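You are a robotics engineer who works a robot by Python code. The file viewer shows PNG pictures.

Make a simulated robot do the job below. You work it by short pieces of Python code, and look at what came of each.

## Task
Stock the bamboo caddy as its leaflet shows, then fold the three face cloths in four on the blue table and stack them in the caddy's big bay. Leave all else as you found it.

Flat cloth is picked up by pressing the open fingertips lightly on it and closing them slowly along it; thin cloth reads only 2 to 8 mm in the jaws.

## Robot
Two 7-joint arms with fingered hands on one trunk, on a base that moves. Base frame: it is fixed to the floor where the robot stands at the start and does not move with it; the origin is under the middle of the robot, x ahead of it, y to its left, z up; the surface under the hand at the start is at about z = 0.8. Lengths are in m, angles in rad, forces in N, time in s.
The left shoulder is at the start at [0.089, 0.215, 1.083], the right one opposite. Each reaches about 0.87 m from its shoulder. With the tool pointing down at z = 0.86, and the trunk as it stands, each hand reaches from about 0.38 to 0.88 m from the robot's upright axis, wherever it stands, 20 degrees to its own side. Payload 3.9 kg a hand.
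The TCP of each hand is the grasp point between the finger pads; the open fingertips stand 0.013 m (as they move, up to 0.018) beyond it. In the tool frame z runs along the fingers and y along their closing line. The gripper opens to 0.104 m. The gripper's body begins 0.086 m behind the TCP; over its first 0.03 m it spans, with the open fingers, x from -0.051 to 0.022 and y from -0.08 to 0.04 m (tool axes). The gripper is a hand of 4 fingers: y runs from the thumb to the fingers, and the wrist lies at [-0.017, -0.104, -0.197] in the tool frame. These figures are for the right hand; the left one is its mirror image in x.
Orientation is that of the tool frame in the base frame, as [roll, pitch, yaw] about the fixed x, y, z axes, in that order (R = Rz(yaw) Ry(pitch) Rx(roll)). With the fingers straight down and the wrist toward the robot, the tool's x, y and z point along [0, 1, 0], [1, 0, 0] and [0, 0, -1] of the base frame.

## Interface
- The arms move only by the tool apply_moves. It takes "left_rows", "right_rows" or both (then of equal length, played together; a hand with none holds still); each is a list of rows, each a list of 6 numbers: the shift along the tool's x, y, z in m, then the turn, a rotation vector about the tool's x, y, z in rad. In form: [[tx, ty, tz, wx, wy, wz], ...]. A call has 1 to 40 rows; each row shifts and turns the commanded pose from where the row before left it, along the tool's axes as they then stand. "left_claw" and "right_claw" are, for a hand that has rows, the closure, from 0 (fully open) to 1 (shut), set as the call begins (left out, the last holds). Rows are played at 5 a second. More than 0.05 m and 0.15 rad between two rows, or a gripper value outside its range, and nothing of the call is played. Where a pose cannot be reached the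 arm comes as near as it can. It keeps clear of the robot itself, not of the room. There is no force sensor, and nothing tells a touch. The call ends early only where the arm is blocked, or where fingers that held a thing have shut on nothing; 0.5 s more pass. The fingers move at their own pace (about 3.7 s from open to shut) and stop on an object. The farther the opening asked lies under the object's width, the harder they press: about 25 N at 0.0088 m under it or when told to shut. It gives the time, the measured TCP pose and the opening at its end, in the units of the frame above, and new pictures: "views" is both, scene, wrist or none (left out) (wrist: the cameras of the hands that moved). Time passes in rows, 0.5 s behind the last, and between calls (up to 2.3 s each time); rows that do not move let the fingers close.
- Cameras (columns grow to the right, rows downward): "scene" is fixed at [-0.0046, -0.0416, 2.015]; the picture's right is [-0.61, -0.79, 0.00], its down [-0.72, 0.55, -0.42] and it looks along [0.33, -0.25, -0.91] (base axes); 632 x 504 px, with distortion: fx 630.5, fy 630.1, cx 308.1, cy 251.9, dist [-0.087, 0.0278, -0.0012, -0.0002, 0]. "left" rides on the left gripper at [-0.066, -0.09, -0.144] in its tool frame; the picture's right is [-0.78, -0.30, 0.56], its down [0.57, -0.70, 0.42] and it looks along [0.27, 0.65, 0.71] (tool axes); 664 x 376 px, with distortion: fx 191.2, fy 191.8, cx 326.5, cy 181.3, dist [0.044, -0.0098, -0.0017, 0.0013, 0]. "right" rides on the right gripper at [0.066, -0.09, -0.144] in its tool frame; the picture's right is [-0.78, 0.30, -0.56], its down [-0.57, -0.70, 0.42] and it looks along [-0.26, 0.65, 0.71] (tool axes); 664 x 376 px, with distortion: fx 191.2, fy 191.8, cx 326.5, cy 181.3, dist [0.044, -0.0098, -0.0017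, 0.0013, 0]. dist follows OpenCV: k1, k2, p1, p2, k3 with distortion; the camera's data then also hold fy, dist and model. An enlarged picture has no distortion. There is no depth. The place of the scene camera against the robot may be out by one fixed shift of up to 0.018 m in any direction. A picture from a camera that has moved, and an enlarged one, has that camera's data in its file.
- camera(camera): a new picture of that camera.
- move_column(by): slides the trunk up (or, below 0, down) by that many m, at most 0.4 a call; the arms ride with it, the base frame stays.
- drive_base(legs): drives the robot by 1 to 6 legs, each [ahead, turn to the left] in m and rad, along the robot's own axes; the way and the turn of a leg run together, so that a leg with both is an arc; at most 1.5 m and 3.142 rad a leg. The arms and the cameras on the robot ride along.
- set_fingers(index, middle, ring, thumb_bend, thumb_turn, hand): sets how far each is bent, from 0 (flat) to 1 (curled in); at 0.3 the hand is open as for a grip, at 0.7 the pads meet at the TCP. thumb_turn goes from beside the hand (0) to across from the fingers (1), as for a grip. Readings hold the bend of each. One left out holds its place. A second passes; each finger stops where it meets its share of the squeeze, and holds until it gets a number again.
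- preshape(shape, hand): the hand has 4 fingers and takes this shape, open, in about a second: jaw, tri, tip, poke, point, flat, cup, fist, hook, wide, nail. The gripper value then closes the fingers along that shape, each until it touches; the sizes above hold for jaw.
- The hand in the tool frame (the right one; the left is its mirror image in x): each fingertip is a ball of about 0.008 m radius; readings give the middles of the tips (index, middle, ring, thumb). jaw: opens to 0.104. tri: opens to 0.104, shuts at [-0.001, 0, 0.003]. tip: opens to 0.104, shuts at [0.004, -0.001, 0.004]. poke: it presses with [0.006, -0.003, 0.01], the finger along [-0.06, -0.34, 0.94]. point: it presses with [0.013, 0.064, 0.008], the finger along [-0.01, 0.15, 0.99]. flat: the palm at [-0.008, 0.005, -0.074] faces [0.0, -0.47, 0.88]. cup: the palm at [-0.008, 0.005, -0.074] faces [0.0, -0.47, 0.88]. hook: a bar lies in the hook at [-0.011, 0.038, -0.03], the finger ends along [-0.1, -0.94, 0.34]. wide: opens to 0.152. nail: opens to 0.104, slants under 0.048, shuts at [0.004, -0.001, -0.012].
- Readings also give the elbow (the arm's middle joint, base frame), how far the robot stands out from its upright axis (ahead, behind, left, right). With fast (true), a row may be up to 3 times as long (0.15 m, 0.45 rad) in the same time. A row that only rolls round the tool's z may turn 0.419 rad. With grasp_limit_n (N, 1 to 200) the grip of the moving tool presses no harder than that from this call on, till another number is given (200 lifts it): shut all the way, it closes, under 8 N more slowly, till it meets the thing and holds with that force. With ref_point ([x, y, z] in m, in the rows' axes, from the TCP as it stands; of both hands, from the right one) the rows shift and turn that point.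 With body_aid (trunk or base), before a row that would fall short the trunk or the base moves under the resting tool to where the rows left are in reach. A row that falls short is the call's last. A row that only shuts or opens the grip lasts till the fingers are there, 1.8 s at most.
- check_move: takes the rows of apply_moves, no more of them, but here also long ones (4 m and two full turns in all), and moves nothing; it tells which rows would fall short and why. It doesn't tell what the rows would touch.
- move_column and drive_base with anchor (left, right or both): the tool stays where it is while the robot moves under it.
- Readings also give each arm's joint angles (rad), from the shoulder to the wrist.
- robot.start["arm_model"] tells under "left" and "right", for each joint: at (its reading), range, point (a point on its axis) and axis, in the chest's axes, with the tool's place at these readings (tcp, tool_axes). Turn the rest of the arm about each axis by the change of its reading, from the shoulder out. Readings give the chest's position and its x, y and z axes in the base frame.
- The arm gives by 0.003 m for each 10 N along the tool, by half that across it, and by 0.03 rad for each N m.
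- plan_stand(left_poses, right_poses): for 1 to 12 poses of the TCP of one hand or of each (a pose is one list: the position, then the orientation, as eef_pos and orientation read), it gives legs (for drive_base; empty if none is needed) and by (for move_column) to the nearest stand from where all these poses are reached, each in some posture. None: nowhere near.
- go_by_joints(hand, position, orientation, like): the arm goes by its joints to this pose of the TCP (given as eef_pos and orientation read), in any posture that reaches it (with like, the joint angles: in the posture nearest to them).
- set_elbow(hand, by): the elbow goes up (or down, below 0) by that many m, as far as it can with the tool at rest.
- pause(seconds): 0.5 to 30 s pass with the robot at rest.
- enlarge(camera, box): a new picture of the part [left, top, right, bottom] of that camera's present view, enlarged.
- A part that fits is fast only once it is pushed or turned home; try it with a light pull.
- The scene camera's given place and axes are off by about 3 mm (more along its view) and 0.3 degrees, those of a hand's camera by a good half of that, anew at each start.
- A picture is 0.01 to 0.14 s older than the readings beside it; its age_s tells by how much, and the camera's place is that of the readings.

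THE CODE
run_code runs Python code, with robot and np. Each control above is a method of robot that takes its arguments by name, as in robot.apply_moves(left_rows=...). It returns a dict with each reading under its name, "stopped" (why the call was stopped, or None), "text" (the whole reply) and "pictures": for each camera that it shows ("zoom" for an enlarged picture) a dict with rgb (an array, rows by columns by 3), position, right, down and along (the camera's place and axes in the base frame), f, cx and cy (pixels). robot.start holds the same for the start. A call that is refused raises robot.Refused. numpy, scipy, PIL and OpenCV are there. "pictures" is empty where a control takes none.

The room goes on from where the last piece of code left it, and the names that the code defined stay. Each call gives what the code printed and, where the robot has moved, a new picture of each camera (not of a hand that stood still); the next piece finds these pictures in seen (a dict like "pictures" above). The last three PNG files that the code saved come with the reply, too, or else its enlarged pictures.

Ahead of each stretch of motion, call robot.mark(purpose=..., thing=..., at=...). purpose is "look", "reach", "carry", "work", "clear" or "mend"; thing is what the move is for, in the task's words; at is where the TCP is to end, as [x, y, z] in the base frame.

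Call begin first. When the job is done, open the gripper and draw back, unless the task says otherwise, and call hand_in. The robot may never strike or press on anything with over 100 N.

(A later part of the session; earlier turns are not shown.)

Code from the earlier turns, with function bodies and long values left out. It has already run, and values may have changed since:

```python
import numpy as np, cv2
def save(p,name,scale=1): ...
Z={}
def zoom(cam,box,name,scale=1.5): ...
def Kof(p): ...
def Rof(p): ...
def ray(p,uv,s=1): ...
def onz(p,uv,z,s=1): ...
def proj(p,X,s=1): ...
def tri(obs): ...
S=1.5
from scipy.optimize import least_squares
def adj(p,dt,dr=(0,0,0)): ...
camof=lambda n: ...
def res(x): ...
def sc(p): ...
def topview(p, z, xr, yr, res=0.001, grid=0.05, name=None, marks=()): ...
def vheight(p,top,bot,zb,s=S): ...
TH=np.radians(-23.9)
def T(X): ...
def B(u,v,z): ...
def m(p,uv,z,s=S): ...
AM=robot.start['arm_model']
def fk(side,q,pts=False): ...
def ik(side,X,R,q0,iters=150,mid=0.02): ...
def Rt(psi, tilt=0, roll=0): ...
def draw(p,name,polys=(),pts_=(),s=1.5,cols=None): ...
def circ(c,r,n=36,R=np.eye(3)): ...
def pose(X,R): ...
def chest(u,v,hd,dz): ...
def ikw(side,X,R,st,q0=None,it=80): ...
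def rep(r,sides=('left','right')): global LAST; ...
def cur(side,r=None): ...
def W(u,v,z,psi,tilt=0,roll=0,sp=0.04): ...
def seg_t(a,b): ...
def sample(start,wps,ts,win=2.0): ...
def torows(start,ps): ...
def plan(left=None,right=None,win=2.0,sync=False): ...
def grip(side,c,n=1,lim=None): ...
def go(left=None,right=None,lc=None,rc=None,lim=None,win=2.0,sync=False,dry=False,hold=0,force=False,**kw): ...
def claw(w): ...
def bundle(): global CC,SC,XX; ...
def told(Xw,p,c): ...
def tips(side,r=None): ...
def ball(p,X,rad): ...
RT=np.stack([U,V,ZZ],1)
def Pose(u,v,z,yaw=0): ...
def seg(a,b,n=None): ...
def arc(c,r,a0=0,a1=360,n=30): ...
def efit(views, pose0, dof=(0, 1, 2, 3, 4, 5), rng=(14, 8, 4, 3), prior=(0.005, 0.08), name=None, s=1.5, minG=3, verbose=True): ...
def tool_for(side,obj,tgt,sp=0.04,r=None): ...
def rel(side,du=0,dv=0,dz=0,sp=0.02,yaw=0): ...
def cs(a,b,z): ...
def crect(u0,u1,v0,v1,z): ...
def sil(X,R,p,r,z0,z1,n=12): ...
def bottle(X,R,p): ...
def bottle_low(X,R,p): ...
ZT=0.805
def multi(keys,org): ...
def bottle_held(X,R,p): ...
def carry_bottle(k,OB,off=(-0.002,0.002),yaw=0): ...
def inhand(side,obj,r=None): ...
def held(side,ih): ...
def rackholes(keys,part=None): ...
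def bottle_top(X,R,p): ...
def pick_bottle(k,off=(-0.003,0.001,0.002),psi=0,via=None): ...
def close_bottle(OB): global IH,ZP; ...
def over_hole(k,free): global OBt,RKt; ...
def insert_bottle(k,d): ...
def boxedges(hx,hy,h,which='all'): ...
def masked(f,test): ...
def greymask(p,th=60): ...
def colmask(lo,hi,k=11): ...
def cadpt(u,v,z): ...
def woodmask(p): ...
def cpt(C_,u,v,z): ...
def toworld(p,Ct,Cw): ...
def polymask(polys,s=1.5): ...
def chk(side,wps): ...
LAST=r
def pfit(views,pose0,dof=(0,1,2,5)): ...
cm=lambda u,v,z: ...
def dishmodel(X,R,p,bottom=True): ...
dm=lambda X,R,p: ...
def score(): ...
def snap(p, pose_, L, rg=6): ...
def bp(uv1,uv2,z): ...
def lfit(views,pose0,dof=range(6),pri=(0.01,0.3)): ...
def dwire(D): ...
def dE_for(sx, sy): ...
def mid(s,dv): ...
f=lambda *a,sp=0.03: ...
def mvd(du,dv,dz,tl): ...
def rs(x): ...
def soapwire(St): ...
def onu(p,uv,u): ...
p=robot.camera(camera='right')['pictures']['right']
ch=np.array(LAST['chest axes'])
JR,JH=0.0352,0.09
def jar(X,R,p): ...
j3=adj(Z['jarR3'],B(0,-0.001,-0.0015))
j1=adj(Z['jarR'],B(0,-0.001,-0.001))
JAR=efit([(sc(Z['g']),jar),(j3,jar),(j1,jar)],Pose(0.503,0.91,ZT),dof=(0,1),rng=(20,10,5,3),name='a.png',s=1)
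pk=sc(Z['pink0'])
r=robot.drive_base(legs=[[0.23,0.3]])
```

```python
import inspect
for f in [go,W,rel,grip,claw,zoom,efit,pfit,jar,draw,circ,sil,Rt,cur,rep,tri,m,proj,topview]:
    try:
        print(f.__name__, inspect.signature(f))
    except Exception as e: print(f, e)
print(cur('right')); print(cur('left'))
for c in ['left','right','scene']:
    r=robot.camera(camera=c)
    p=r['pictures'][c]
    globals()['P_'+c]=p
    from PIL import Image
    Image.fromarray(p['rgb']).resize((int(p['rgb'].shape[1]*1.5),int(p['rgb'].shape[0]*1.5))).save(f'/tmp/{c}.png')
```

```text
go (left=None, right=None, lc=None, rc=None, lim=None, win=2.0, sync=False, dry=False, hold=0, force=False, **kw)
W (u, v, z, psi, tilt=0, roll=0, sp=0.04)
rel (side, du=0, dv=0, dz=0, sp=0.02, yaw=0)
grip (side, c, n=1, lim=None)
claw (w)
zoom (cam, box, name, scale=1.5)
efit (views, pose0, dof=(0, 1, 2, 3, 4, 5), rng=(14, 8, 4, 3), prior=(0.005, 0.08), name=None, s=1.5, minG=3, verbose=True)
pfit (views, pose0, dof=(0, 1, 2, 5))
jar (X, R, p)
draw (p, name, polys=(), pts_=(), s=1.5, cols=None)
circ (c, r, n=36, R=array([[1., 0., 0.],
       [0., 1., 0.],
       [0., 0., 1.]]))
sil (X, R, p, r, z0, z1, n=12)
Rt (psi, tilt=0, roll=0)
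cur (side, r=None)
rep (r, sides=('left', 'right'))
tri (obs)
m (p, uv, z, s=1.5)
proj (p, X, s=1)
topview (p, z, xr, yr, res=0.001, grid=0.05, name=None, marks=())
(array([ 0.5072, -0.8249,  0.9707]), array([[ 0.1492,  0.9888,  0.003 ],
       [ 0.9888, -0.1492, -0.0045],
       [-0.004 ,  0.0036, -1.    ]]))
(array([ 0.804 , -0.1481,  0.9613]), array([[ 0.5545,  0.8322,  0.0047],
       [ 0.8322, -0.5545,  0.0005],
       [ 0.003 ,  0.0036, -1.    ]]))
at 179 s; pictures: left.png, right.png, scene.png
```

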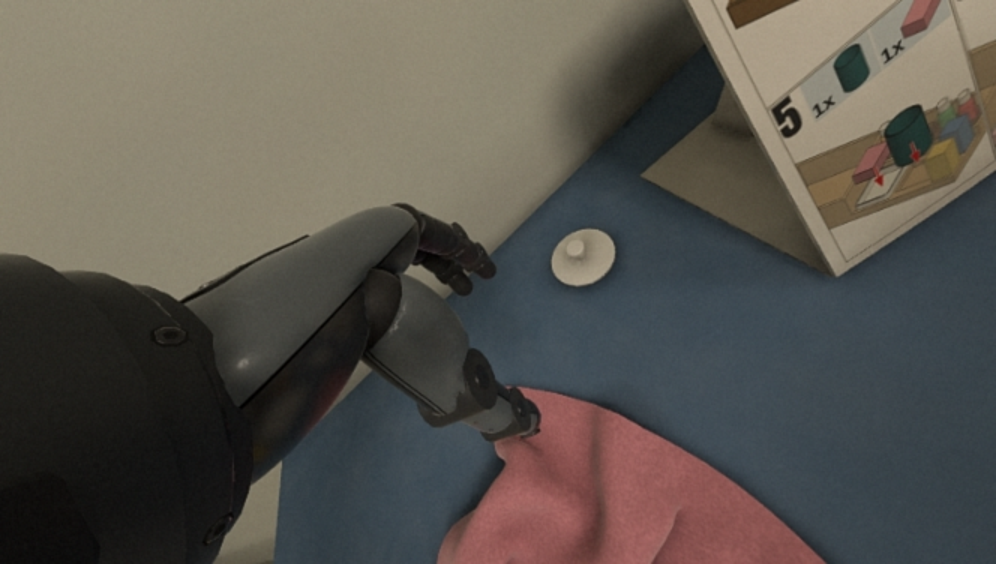

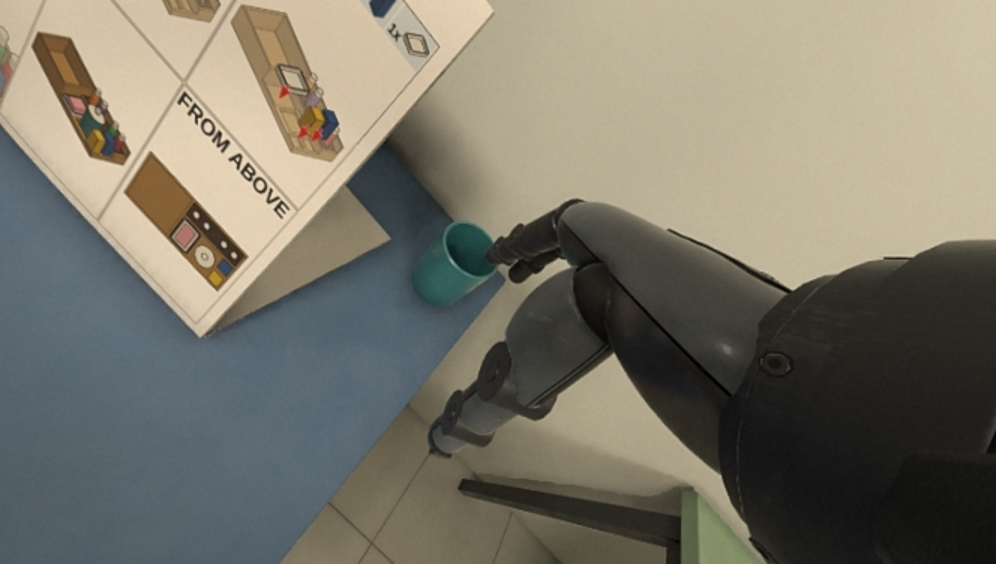

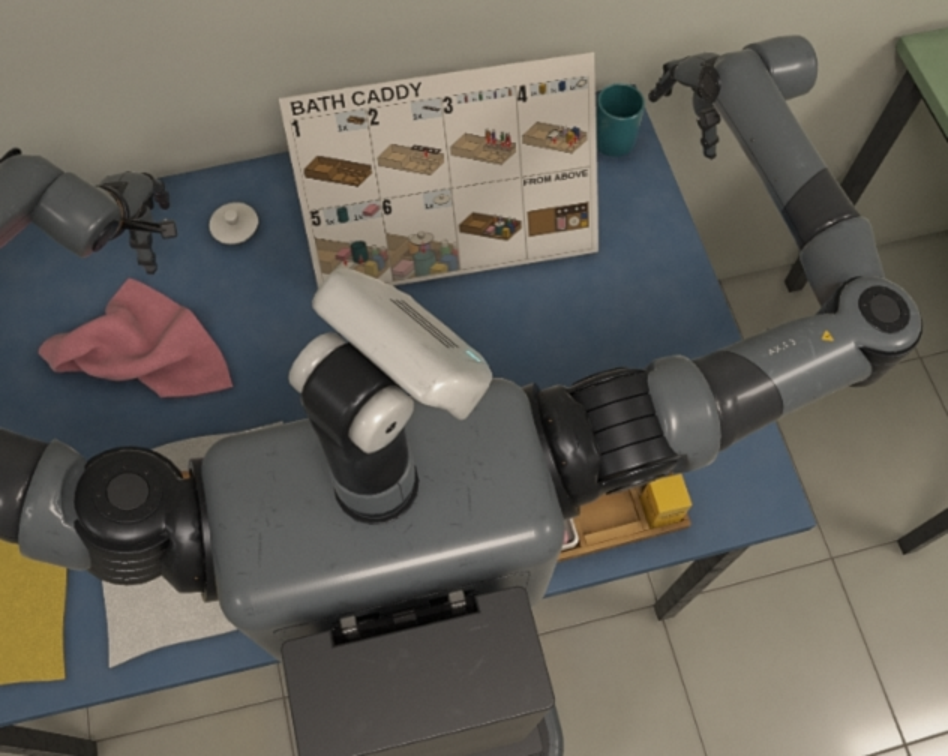

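```python
print(JAR if not hasattr(JAR,'shape') else JAR)
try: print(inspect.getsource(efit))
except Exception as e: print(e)
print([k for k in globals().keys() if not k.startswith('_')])
zoom('right',[260,130,350,220],'jr')
zoom('left',[350,135,430,205],'ll')
```

```text
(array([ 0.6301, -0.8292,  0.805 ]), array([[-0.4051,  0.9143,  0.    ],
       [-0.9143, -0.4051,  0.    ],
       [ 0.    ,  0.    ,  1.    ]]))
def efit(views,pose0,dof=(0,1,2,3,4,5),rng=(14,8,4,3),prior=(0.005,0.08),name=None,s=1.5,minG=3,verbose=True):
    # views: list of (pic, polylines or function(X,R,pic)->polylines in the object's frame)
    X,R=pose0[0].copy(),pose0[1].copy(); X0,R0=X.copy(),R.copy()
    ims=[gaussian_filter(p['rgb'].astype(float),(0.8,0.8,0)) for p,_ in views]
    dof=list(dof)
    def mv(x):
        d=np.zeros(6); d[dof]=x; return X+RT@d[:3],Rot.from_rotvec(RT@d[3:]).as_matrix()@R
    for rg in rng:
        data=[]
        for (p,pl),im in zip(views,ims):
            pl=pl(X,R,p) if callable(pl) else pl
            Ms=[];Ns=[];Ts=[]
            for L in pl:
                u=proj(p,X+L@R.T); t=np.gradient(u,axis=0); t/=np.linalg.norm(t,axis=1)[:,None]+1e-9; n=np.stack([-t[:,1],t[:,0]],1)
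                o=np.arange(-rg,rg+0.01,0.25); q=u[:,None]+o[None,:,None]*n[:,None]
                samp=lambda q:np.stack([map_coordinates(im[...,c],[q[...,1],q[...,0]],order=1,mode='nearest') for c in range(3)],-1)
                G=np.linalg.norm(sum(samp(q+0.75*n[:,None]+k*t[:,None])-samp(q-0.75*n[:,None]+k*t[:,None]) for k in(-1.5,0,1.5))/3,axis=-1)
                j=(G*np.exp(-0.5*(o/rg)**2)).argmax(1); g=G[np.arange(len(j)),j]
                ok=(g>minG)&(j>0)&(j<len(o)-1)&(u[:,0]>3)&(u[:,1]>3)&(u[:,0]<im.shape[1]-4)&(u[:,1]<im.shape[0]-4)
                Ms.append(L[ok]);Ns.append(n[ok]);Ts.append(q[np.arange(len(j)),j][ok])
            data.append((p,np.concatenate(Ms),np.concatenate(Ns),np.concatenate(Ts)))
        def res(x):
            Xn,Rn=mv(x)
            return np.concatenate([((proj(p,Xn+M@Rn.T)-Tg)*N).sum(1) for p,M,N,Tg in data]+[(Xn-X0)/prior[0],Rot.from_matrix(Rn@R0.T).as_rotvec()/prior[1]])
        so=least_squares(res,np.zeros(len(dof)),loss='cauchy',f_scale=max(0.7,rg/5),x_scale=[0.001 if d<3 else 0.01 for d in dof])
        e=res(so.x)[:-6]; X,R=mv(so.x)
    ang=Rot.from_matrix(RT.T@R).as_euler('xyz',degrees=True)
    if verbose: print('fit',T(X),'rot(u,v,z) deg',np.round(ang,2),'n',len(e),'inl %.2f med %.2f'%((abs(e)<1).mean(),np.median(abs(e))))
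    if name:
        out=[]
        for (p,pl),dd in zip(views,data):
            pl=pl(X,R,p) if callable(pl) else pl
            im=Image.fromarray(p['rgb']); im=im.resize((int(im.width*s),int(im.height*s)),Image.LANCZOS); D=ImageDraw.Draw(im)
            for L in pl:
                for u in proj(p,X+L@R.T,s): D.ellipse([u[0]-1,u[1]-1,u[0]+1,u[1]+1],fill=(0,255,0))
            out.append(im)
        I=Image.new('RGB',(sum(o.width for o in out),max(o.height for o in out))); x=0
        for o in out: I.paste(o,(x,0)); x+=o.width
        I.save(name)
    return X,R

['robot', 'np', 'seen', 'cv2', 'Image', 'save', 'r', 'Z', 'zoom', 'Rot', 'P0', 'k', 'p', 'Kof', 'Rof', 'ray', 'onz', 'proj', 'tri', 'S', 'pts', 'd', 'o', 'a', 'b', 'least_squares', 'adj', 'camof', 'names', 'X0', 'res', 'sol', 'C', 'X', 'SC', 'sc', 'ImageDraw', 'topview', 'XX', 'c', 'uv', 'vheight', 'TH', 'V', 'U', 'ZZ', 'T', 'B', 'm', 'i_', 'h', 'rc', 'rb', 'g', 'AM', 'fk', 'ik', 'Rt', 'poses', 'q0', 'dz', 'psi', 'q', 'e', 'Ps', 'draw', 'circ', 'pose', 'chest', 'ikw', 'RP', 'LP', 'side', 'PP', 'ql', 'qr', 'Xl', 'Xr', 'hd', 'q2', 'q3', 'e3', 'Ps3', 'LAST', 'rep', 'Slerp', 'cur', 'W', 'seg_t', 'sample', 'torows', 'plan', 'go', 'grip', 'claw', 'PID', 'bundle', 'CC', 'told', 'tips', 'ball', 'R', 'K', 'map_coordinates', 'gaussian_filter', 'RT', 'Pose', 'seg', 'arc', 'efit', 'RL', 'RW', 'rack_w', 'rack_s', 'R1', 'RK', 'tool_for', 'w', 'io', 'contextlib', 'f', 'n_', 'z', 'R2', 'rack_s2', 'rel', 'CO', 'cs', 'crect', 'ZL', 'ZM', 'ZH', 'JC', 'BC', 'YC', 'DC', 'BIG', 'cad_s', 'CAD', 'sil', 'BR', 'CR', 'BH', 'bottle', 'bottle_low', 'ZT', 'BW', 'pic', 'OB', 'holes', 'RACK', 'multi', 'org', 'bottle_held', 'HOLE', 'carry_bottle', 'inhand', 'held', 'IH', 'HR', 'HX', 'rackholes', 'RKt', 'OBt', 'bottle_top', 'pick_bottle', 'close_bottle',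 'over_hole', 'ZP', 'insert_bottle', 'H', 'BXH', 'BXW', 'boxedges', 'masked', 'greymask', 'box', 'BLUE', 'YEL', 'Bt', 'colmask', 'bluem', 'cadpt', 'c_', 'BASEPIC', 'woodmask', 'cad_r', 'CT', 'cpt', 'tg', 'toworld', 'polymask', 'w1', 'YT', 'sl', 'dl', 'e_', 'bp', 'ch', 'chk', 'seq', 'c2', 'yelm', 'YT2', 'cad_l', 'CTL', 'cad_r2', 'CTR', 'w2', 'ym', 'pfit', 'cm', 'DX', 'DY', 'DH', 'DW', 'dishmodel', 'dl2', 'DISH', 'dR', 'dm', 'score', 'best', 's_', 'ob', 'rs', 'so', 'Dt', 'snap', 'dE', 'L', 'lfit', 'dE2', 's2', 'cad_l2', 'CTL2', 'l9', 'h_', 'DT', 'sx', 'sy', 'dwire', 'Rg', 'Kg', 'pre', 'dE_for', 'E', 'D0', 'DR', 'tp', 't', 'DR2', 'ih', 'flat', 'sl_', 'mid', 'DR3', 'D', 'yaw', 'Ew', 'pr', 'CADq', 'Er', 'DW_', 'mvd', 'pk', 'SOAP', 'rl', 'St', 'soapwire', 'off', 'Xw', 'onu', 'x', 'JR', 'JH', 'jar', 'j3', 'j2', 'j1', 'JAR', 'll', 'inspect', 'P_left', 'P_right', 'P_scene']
at 181 s; pictures: jr.png, ll.png
```

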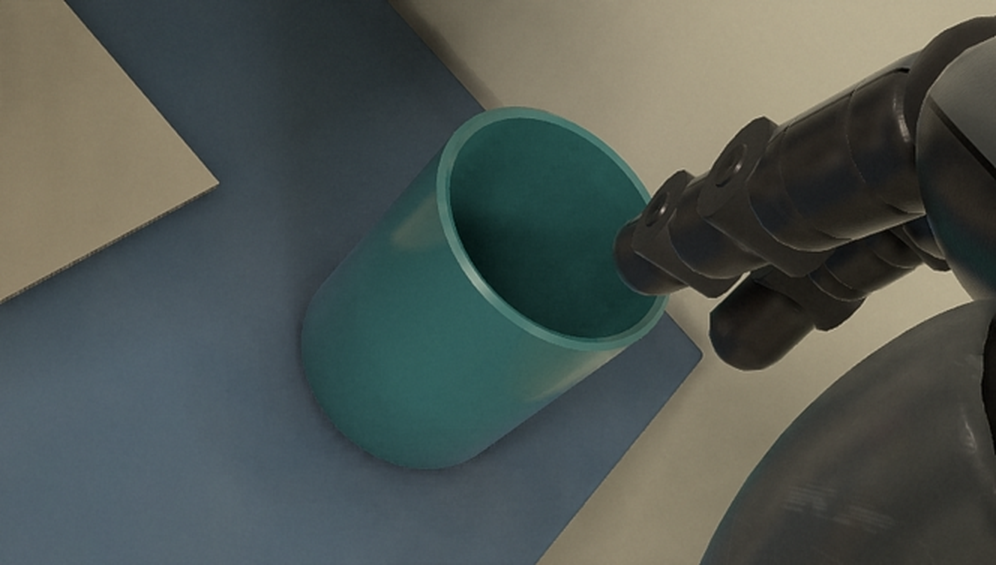

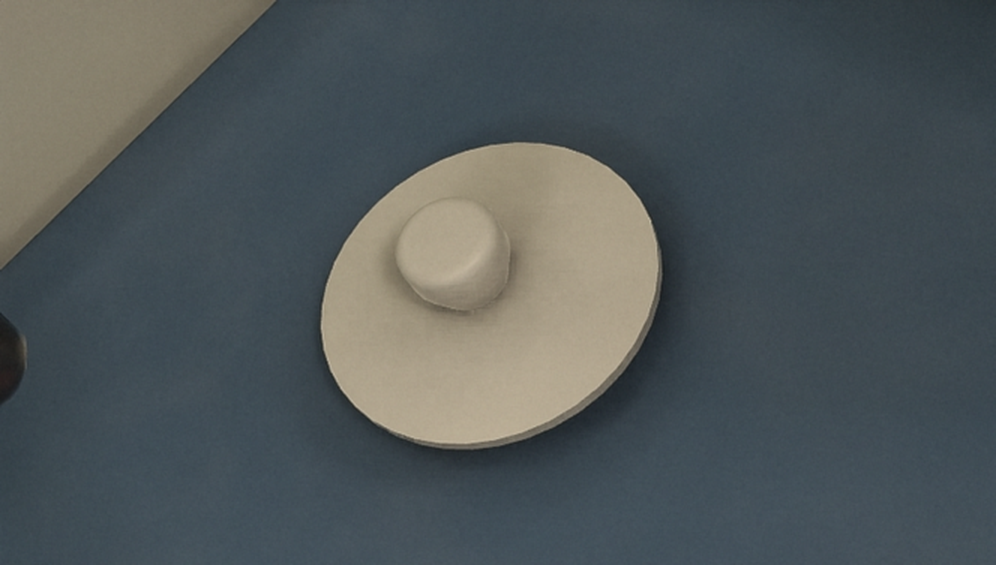

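```python
print(JR,JH,ZT)
jm=polymask([[(605,215),(680,160),(996,0),(996,565),(700,565),(705,310),(620,300)]])
JT=efit([(Z['jr'],masked(jar,jm))],(JAR[0]+B(-0.002,0,0.002),JAR[1]),dof=(0,1),rng=(14,8,4,3),name='a.png')
JT2=efit([(Z['jr'],masked(jar,jm))],JT,dof=(0,1,2),rng=(5,4,3),prior=(0.02,0.1))
# lid
p=Z['ll']
edge=[(520,143),(420,178),(345,250),(322,325),(345,395),(420,440),(500,440),(600,385),(650,310),(657,250),(625,180),(580,152)]
for z in (0.815,0.820,0.825):
    P=np.array([m(p,e,z) for e in edge])[:,:2]
    so=least_squares(lambda x:np.linalg.norm(P-x[:2],axis=1)-x[2],[-0.1,0.89,0.037]); print(z,np.round(so.x,4),np.round(np.abs(so.fun).max(),4))
for z in (0.835,0.839,0.843): print(z,m(p,(447,243),z))
```

```text
0.0352 0.09 0.805
fit [0.5049 0.912  0.807 ] rot(u,v,z) deg [0. 0. 0.] n 121 inl 0.77 med 0.72
fit [0.5049 0.9133 0.8052] rot(u,v,z) deg [0. 0. 0.] n 121 inl 0.82 med 0.27
0.815 [-0.1019  0.8896  0.0362] 0.0011
0.82 [-0.1025  0.8862  0.0356] 0.0011
0.825 [-0.1032  0.8829  0.035 ] 0.0011
0.835 [-0.1019  0.8902  0.835 ]
0.839 [-0.1024  0.8873  0.839 ]
0.843 [-0.103   0.8844  0.843 ]
at 181 s; pictures: a.png
```

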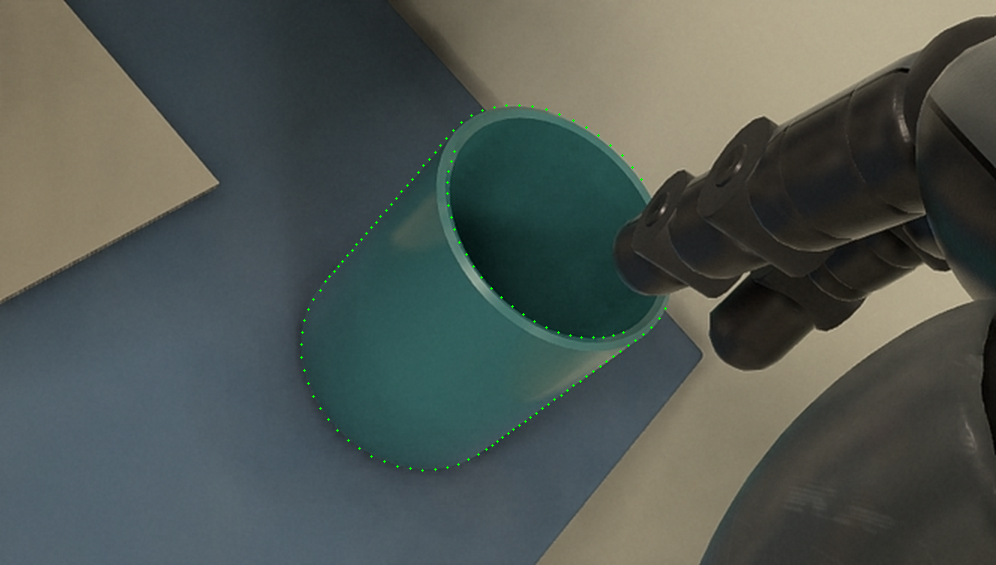

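```python
robot.mark(purpose='reach',thing='jar and its lid',at=[float(a) for a in B(0.504,0.913,0.880)])
R_=[W(0.510,0.895,0.935,15,0),W(0.504,0.913,0.920,15,0,sp=0.025),W(0.504,0.913,0.880,15,0,sp=0.018)]
L_=[W(-0.108,0.880,0.880,-10,0),W(-0.101,0.888,0.862,-10,0,sp=0.025),W(-0.101,0.888,0.835,-10,0,sp=0.018)]
r=go(left=L_,right=R_,lc=claw(0.044),rc=0.0,sync=True)
print(T(tips('left')),T(tips('right')))
zoom('right',[250,130,420,330],'jr2')
zoom('left',[280,150,420,290],'ll2')
```

```text
9 rows t 183.7 stopped None base [0.191, -0.1205, -0.42] chest z 1.207
left uvz [-0.1012  0.8884  0.834 ] psi -9.7 zaxis [-0.0027  0.0021 -1.    ] w 0.0444 q [ 1.34  0.88 -1.67  1.28 -1.96  0.59 -2.32] elbow [-0.33  0.57  1.2 ]
right uvz [0.5032 0.9141 0.8797] psi 15.0 zaxis [ 0.0009 -0.0035 -1.    ] w 0.0968 q [ 0.7   0.98 -0.52  1.07  1.31 -0.93 -0.29] elbow [0.47 0.48 1.11]
[[-0.0877  0.9165  0.8304]
 [-0.1066  0.9207  0.8302]
 [-0.1316  0.8862  0.8879]
 [-0.106   0.8579  0.8315]] [[0.4757 0.9691 0.8768]
 [0.4989 0.9739 0.8754]
 [0.5344 0.9154 0.9336]
 [0.5188 0.8565 0.8792]]
at 184 s; pictures: scene, right, left, jr2.png, ll2.png
```

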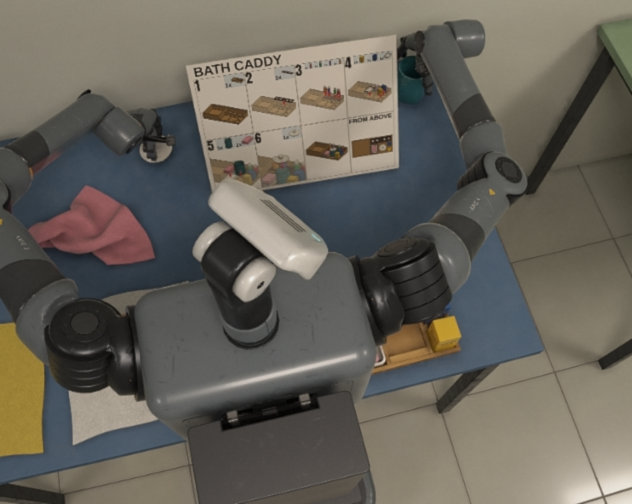

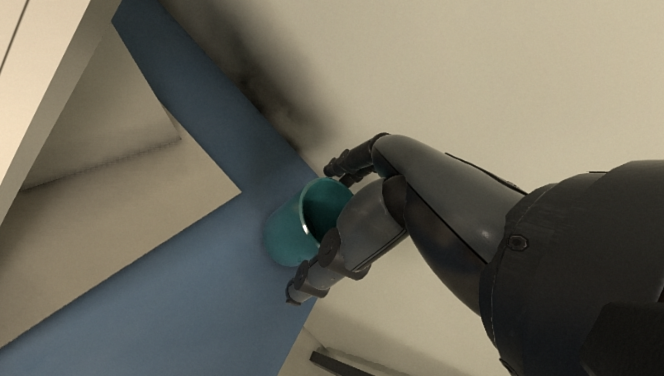

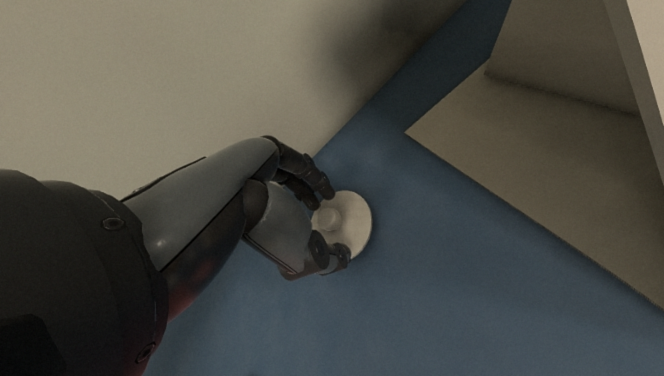

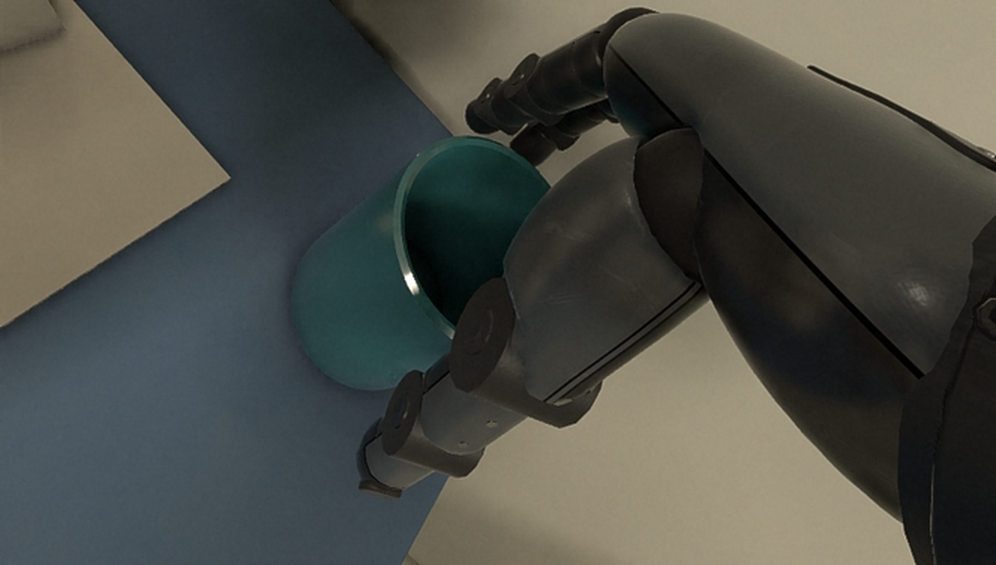

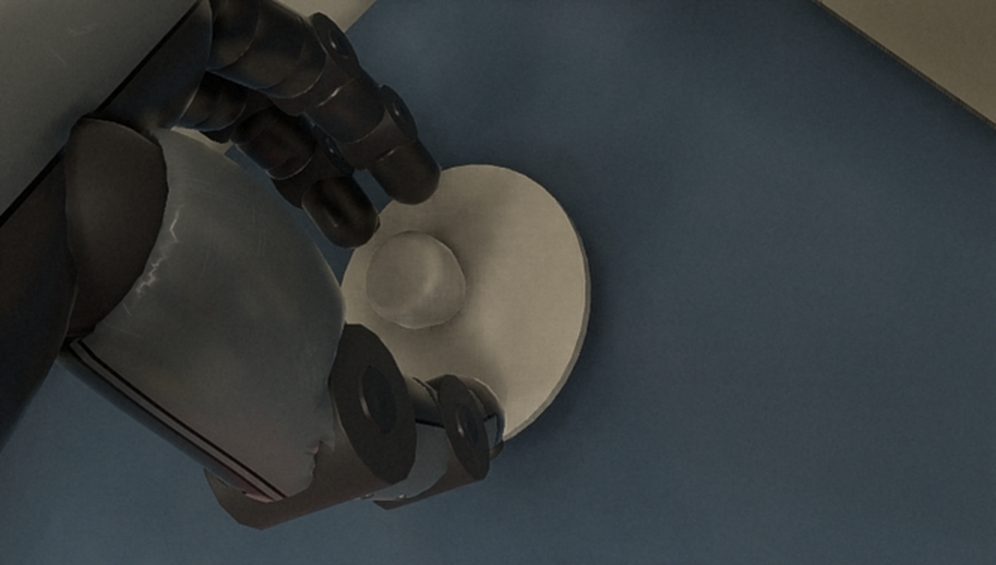

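```python
jm2=polymask([[(505,140),(470,135),(460,90),(996,0),(996,565),(345,500),(370,400),(415,365),(445,340),(470,280),(500,250),(540,180)]])
JT3=efit([(Z['jr2'],masked(jar,jm2))],JT2,dof=(0,1),rng=(8,4,3),name='a.png')
JT4=efit([(Z['jr2'],masked(jar,jm2)),(Z['jr'],masked(jar,jm))],JT3,dof=(0,1,2),rng=(5,4,3),prior=(0.02,0.1))
X,e=tri([(Z['ll'],(447,243),1.5),(Z['ll2'],(405,278),1.5)]); print('knob top',T(X),e)
LR=0.036
def lid(X,R,p):
    L,a,d=sil(X,R,p,LR,0,0.001,3)
    return [arc((0,0,0),LR,a+d,a+360-d,40),arc((0,0,0),LR,a-d+25,a+d-25,25),arc((0,0,-0.004),LR,a-d+25,a+d-25,25)]
lm=polymask([[(0,0),(450,0),(450,170),(430,215),(385,230),(360,260),(350,320),(420,365),(510,390),(510,565),(0,565)]])
LT=efit([(Z['ll2'],masked(lid,lm)),(Z['ll'],lid)],Pose(-0.102,0.888,0.817),dof=(0,1,2),rng=(8,4,3),prior=(0.02,0.1),name='b.png',s=1.0)
```

```text
fit [0.5031 0.9152 0.8052] rot(u,v,z) deg [0. 0. 0.] n 71 inl 0.76 med 0.62
fit [0.5048 0.9135 0.8049] rot(u,v,z) deg [0. 0. 0.] n 181 inl 0.68 med 0.47
knob top [-0.1015  0.8922  0.8325] [0.0001, 0.0001]
fit [-0.1022  0.8883  0.8181] rot(u,v,z) deg [0. 0. 0.] n 123 inl 0.84 med 0.56
at 184 s; pictures: a.png, b.png
```

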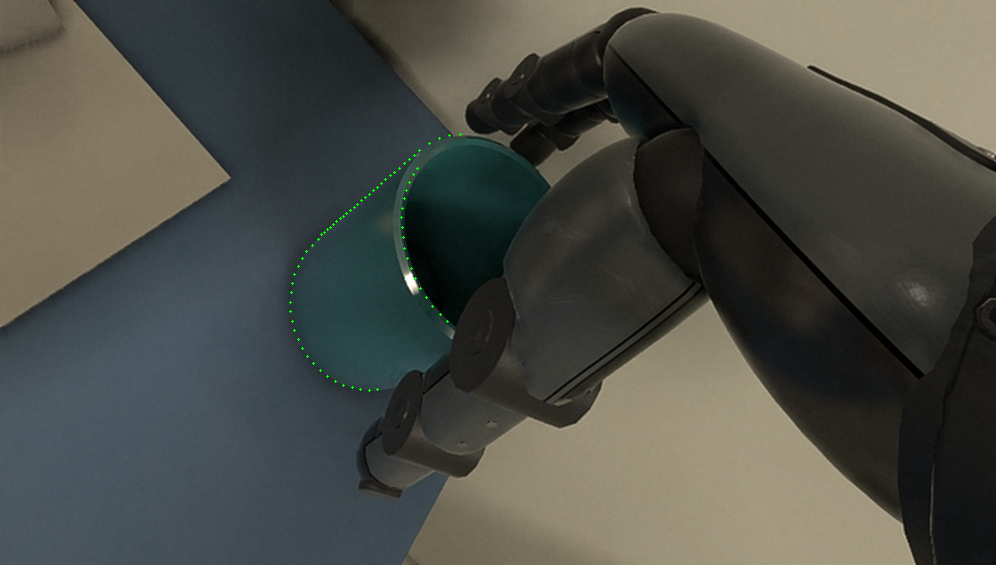

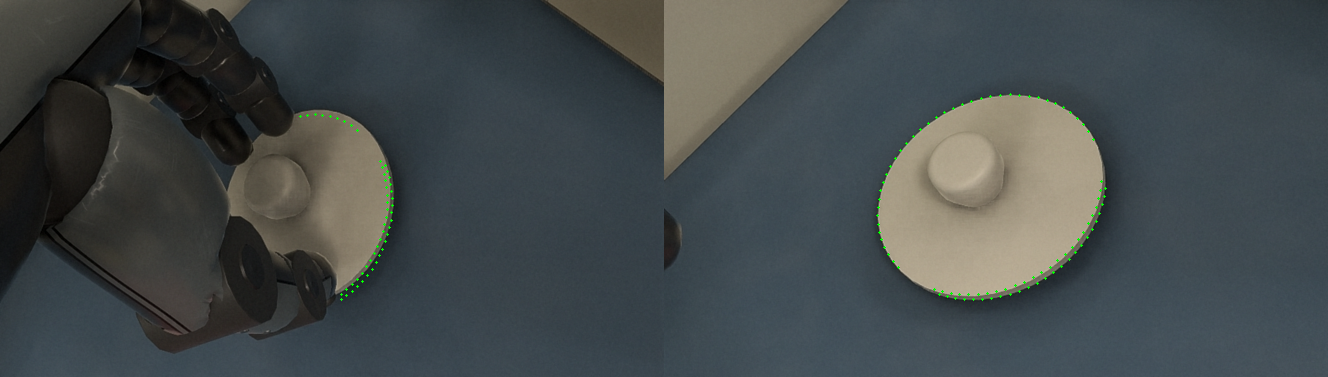

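```python
e1=[(520,143),(420,178),(345,250),(322,325),(345,395),(420,440),(500,440),(600,385),(650,310),(657,250),(625,180),(580,152)]
e2=[(445,168),(480,164),(520,174),(555,200),(578,240),(585,290),(578,340),(558,385),(530,417),(347,275),(360,248)]
def f_(x):
    out=[]
    for p,E in((Z['ll'],e1),(Z['ll2'],e2)):
        P=np.array([m(p,e,x[2]) for e in E])[:,:2]; out.append(np.linalg.norm(P-x[:2],axis=1)-x[3])
    return np.concatenate(out)
so=least_squares(f_,[-0.1,0.89,0.815,0.037]); print(np.round(so.x,4),np.round(so.fun,4))
c=so.x
zoom('left',[320,195,370,245],'ll3')
zoom('scene',[120,125,190,185],'sl3')
for nm in('ll','ll3'):
    draw(Z[nm],nm+'_o.png',[circ(B(*c[:3]),c[3]),circ(B(*c[:3]),0.0105),circ(B(c[0],c[1],c[2]+0.02),0.0105)],tips('left'))
```

```text
[-0.1013  0.8934  0.8105  0.0368] [ 0.0001 -0.0018 -0.001  -0.0001  0.0003  0.0004  0.0006  0.0003  0.0003  0.0003  0.0005  0.0004  0.0015  0.0008  0.0001 -0.0002 -0.0004 -0.0008
 -0.0006 -0.0004 -0.0005  0.0003 -0.0001]
at 187 s; pictures: sl3.png, ll_o.png, ll3_o.png
```

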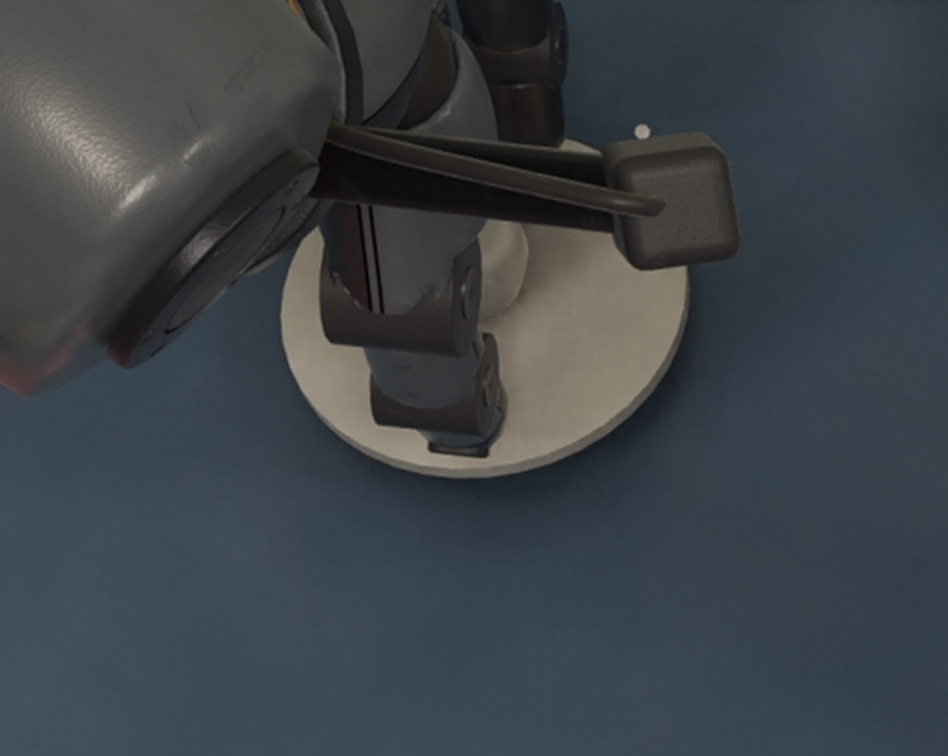

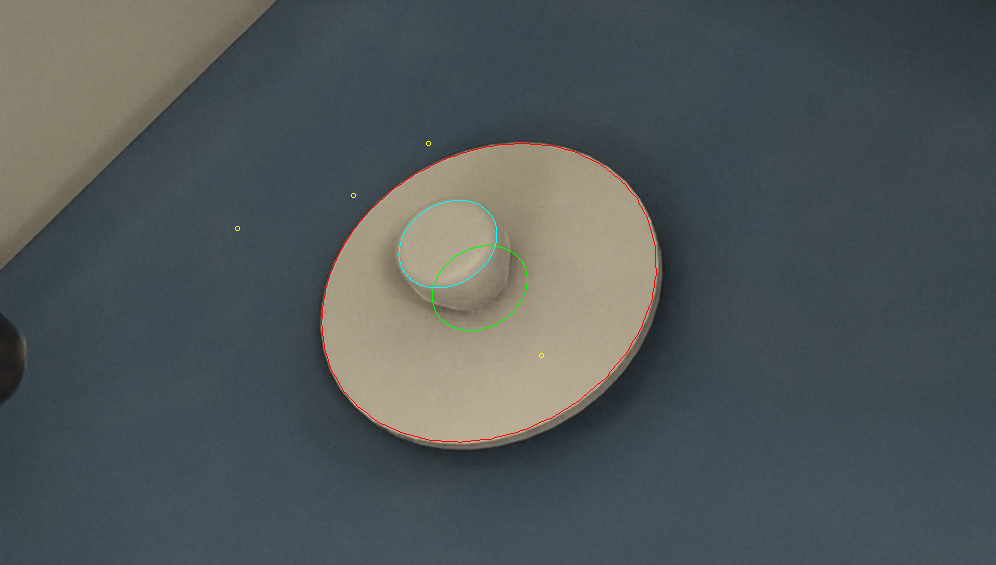

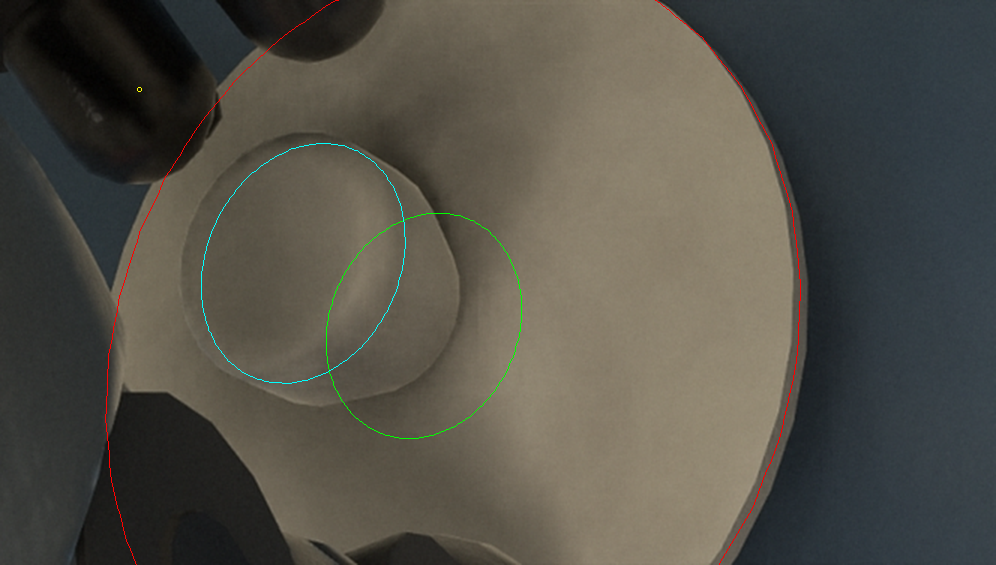

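```python
robot.mark(purpose='reach',thing='jar and its lid',at=[float(a) for a in B(-0.101,0.8905,0.831)])
Xl,Rl=cur('left'); d=Rl.T@(B(-0.1010,0.8905,0.8312)-Xl)
r=robot.apply_moves(left_rows=[[*map(float,d),0,0,0]]+[[0.]*6]*6,right_rows=[[0.]*6]*7,left_claw=1.0,right_claw=1.0,grasp_limit_n=16); rep(r)
print(r['left_fingertips'],r['right_fingertips'],r['left_bend'],r['right_bend'])
zoom('right',[250,130,420,330],'jr3')
zoom('left',[280,150,420,290],'ll4')
```

```text
t 188.7 stopped None base [0.191, -0.1205, -0.42] chest z 1.207
left uvz [-0.1012  0.8906  0.8316] psi -9.7 zaxis [-0.0024  0.004  -1.    ] w 0.0124 q [ 1.34  0.87 -1.67  1.26 -1.96  0.58 -2.33] elbow [-0.33  0.57  1.2 ]
right uvz [0.5031 0.9136 0.8789] psi 15.0 zaxis [-0.001 -0.004 -1.   ] w 0.0636 q [ 0.69  0.99 -0.52  1.07  1.31 -0.93 -0.29] elbow [0.47 0.47 1.11]
[[-0.0069, 0.0139, 0.004], [0.0109, 0.0111, 0.0045], [0.0298, -0.0068, -0.0558], [-0.0001, -0.0158, 0.0029]] [[0.0117, 0.0431, 0.0045], [-0.0106, 0.0442, 0.0036], [-0.0302, -0.0069, -0.0583], [0.0004, -0.0375, 0.0034]] [0.65, 0.68, 0.96, 0.64, 1.0] [0.43, 0.42, 0.98, 0.48, 1.0]
at 189 s; pictures: scene, right, left, jr3.png, ll4.png
```

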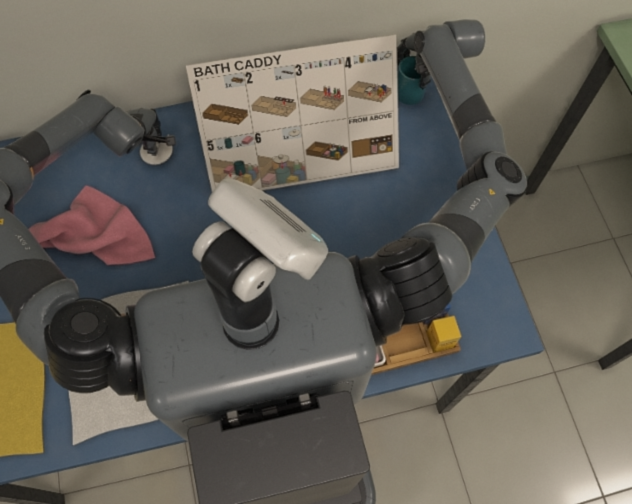

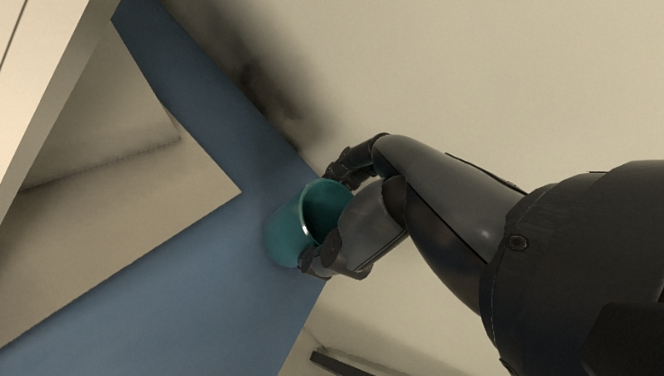

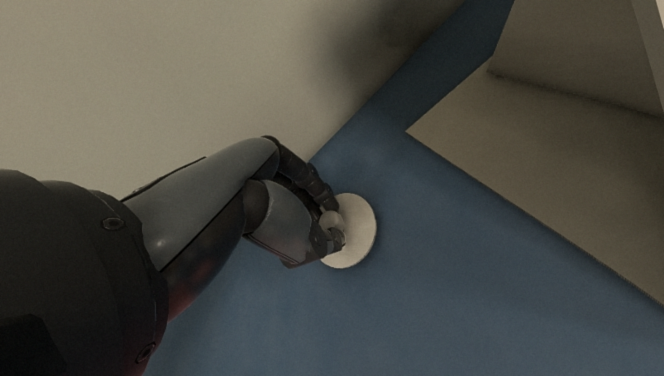

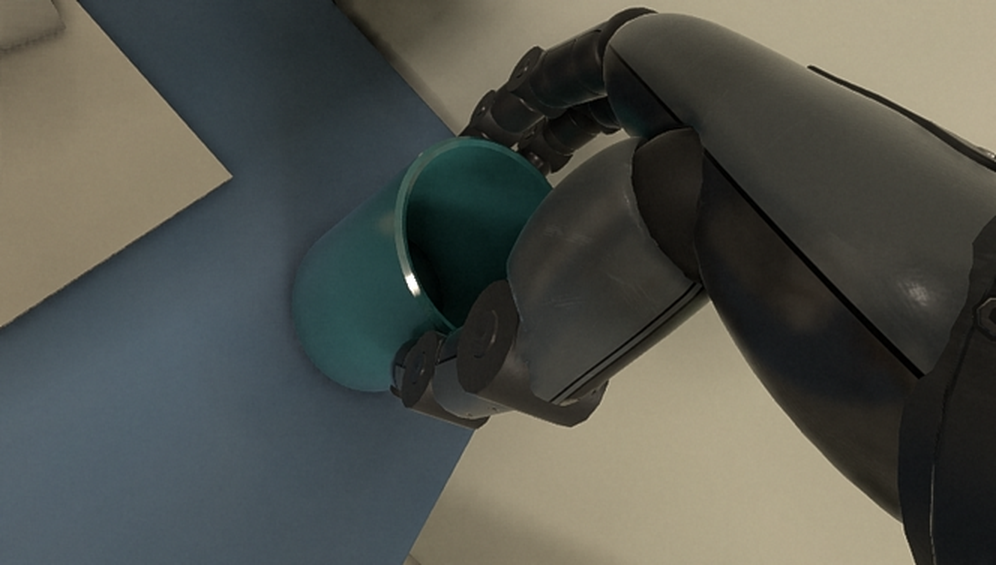

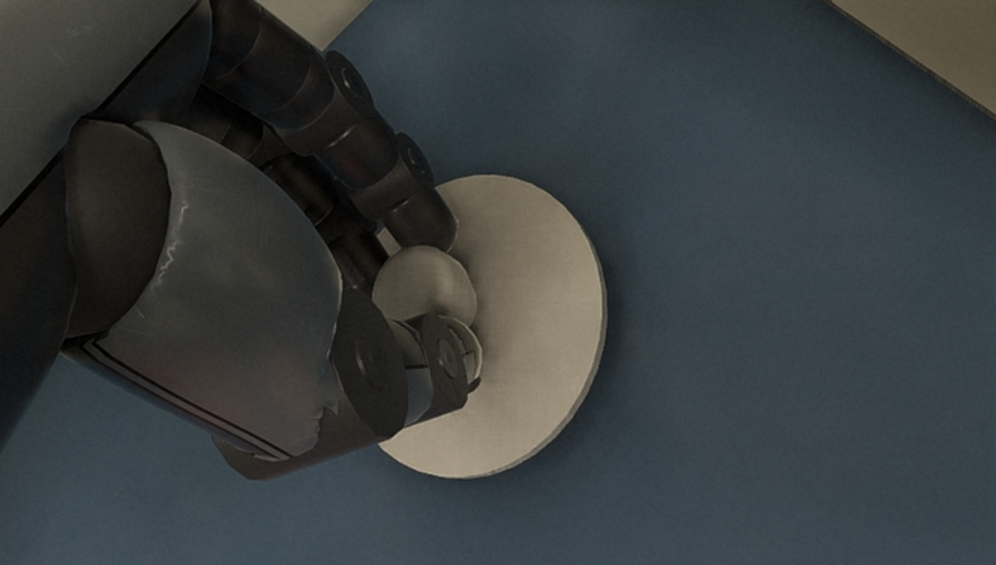

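```python
Jm=efit([(Z['jr3'],masked(jar,jm2))],JT4,dof=(0,1),rng=(5,4,3))
IHJ=inhand('right',Jm); print('jar in hand',IHJ[0]); ZPJ=T(cur('right')[0])[2]; ZPL=T(cur('left')[0])[2]
robot.mark(purpose='carry',thing='jar and its lid',at=[float(a) for a in B(0.504,0.86,0.995)])
r=go(left=[W(-0.101,0.890,0.870,-10,sp=0.02),W(-0.095,0.85,0.975,-10,sp=0.035)],right=[W(0.504,0.913,0.915,15,sp=0.02),W(0.504,0.86,0.995,15,sp=0.035)],sync=True)
ql=r['left_joint angles']; qr=r['right_joint angles']
for vb in(-0.06,-0.10,-0.14):
    print('vb',vb)
    for z in(1.0,0.888):
        q,e,Ps=ikw('right',B(0.307,0.343,z),Rt(0),(0.033,vb,0,0.15),qr); print(' R',z,np.round(q,2),np.round(e,4))
    for psi in(0,-15,-30,-45):
        q,e,Ps=ikw('left',B(0.307,0.343,0.925),Rt(psi),(0.033,vb,0,0.15),ql); print(' L',psi,np.round(q,2),np.round(e,4))
for s in('left','right'): print([j['range'] for j in AM[s]['joints']] if 'joints' in AM[s] else AM[s].keys())
```

```text
fit [0.5038 0.9149 0.8049] rot(u,v,z) deg [0. 0. 0.] n 76 inl 0.71 med 0.57
jar in hand [-0.0011  0.0014  0.074 ]
7 rows t 190.6 stopped None base [0.191, -0.1205, -0.42] chest z 1.2074
left uvz [-0.096   0.8503  0.9747] psi -10.2 zaxis [ 0.0008 -0.0068 -1.    ] w 0.0108 q [ 1.56  1.14 -1.62  1.61 -1.82  0.8  -2.34] elbow [-0.37  0.53  1.28]
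right uvz [0.5039 0.8599 0.9953] psi 14.9 zaxis [ 0.0015  0.0021 -1.    ] w 0.062 q [ 0.54  1.29 -0.37  1.5   1.4  -1.06 -0.08] elbow [0.52 0.41 1.16]
vb -0.06
 R 1.0 [-0.61  1.38  0.35  2.49  0.79 -1.19  0.98] 0.1704
 R 0.888 [-0.41  1.44 -0.28  2.49  0.32 -0.95  1.2 ] 0.0264
 L 0 [ 1.95 -0.13 -1.66  1.19 -1.84  1.27 -1.32] 0.0
 L -15 [ 1.92 -0.04 -1.66  1.3  -1.91  1.12 -1.49] 0.0
 L -30 [ 1.89  0.05 -1.66  1.38 -1.95  0.96 -1.71] 0.0
 L -45 [ 1.85  0.12 -1.67  1.41 -1.91  0.79 -2.  ] 0.0
vb -0.1
 R 1.0 [-0.42  1.66  0.2   2.49  0.87 -1.02  1.14] 0.0611
 R 0.888 [-0.18  1.36 -0.4   2.43  0.41 -1.01  1.11] 0.0
 L 0 [ 1.9  -0.12 -1.66  1.08 -1.86  1.23 -1.43] 0.0
 L -15 [ 1.88 -0.02 -1.66  1.2  -1.91  1.08 -1.61] 0.0
 L -30 [ 1.84  0.06 -1.66  1.27 -1.92  0.92 -1.84] 0.0
 L -45 [ 1.8   0.12 -1.67  1.29 -1.84  0.75 -2.16] 0.0
vb -0.14
 R 1.0 [ 0.05  1.58 -0.22  2.46  0.88 -1.1   1.08] 0.0
 R 0.888 [ 0.    1.29 -0.48  2.32  0.48 -1.05  1.04] 0.0
 L 0 [ 1.85 -0.13 -1.66  0.96 -1.86  1.19 -1.54] 0.0
 L -15 [ 1.83 -0.03 -1.66  1.08 -1.89  1.04 -1.73] 0.0
 L -30 [ 1.8   0.05 -1.66  1.14 -1.87  0.87 -1.99] 0.0
 L -45 [ 1.74  0.12 -1.65  1.15 -1.77  0.72 -2.34] 0.0
dict_keys(['at', 'range', 'point', 'axis', 'slides', 'tcp', 'tool_axes'])
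dict_keys(['at', 'range', 'point', 'axis', 'slides', 'tcp', 'tool_axes'])
at 191 s; pictures: scene, right, left
```

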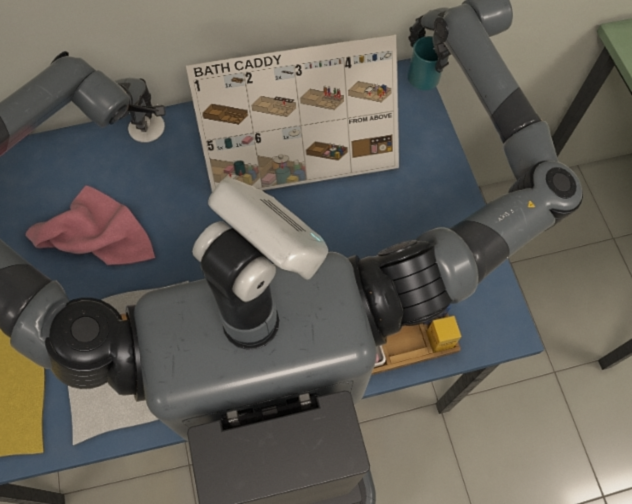

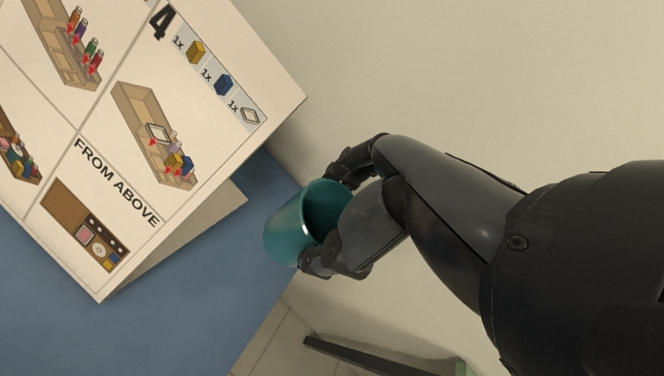

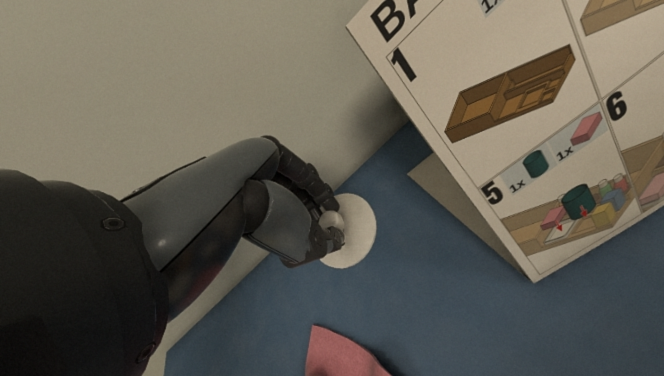

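```python
robot.mark(purpose='carry',thing='jar and its lid',at=[float(a) for a in B(0.504,0.49,0.995)])
r=robot.drive_base(legs=[[-0.375,0.0]]); rep(r)
b=r['robot x, y, heading']; print(T(np.array([b[0],b[1],0])),np.degrees(b[2]-TH))
```

```text
t 193.1 stopped None base [-0.1524, 0.0289, -0.407] chest z 1.2072
left uvz [-0.1009  0.4764  0.9738] psi -9.7 zaxis [ 0.0005 -0.0088 -1.    ] w 0.0108 q [ 1.56  1.14 -1.62  1.61 -1.82  0.8  -2.34] elbow [-0.37  0.15  1.28]
right uvz [0.4991 0.492  0.9939] psi 15.5 zaxis [-0.0002  0.0006 -1.    ] w 0.062 q [ 0.54  1.29 -0.37  1.5   1.41 -1.06 -0.08] elbow [0.52 0.04 1.16]
[ 0.0353 -0.151   0.    ] 0.5806177381754949
at 193 s; pictures: scene, right, left
```

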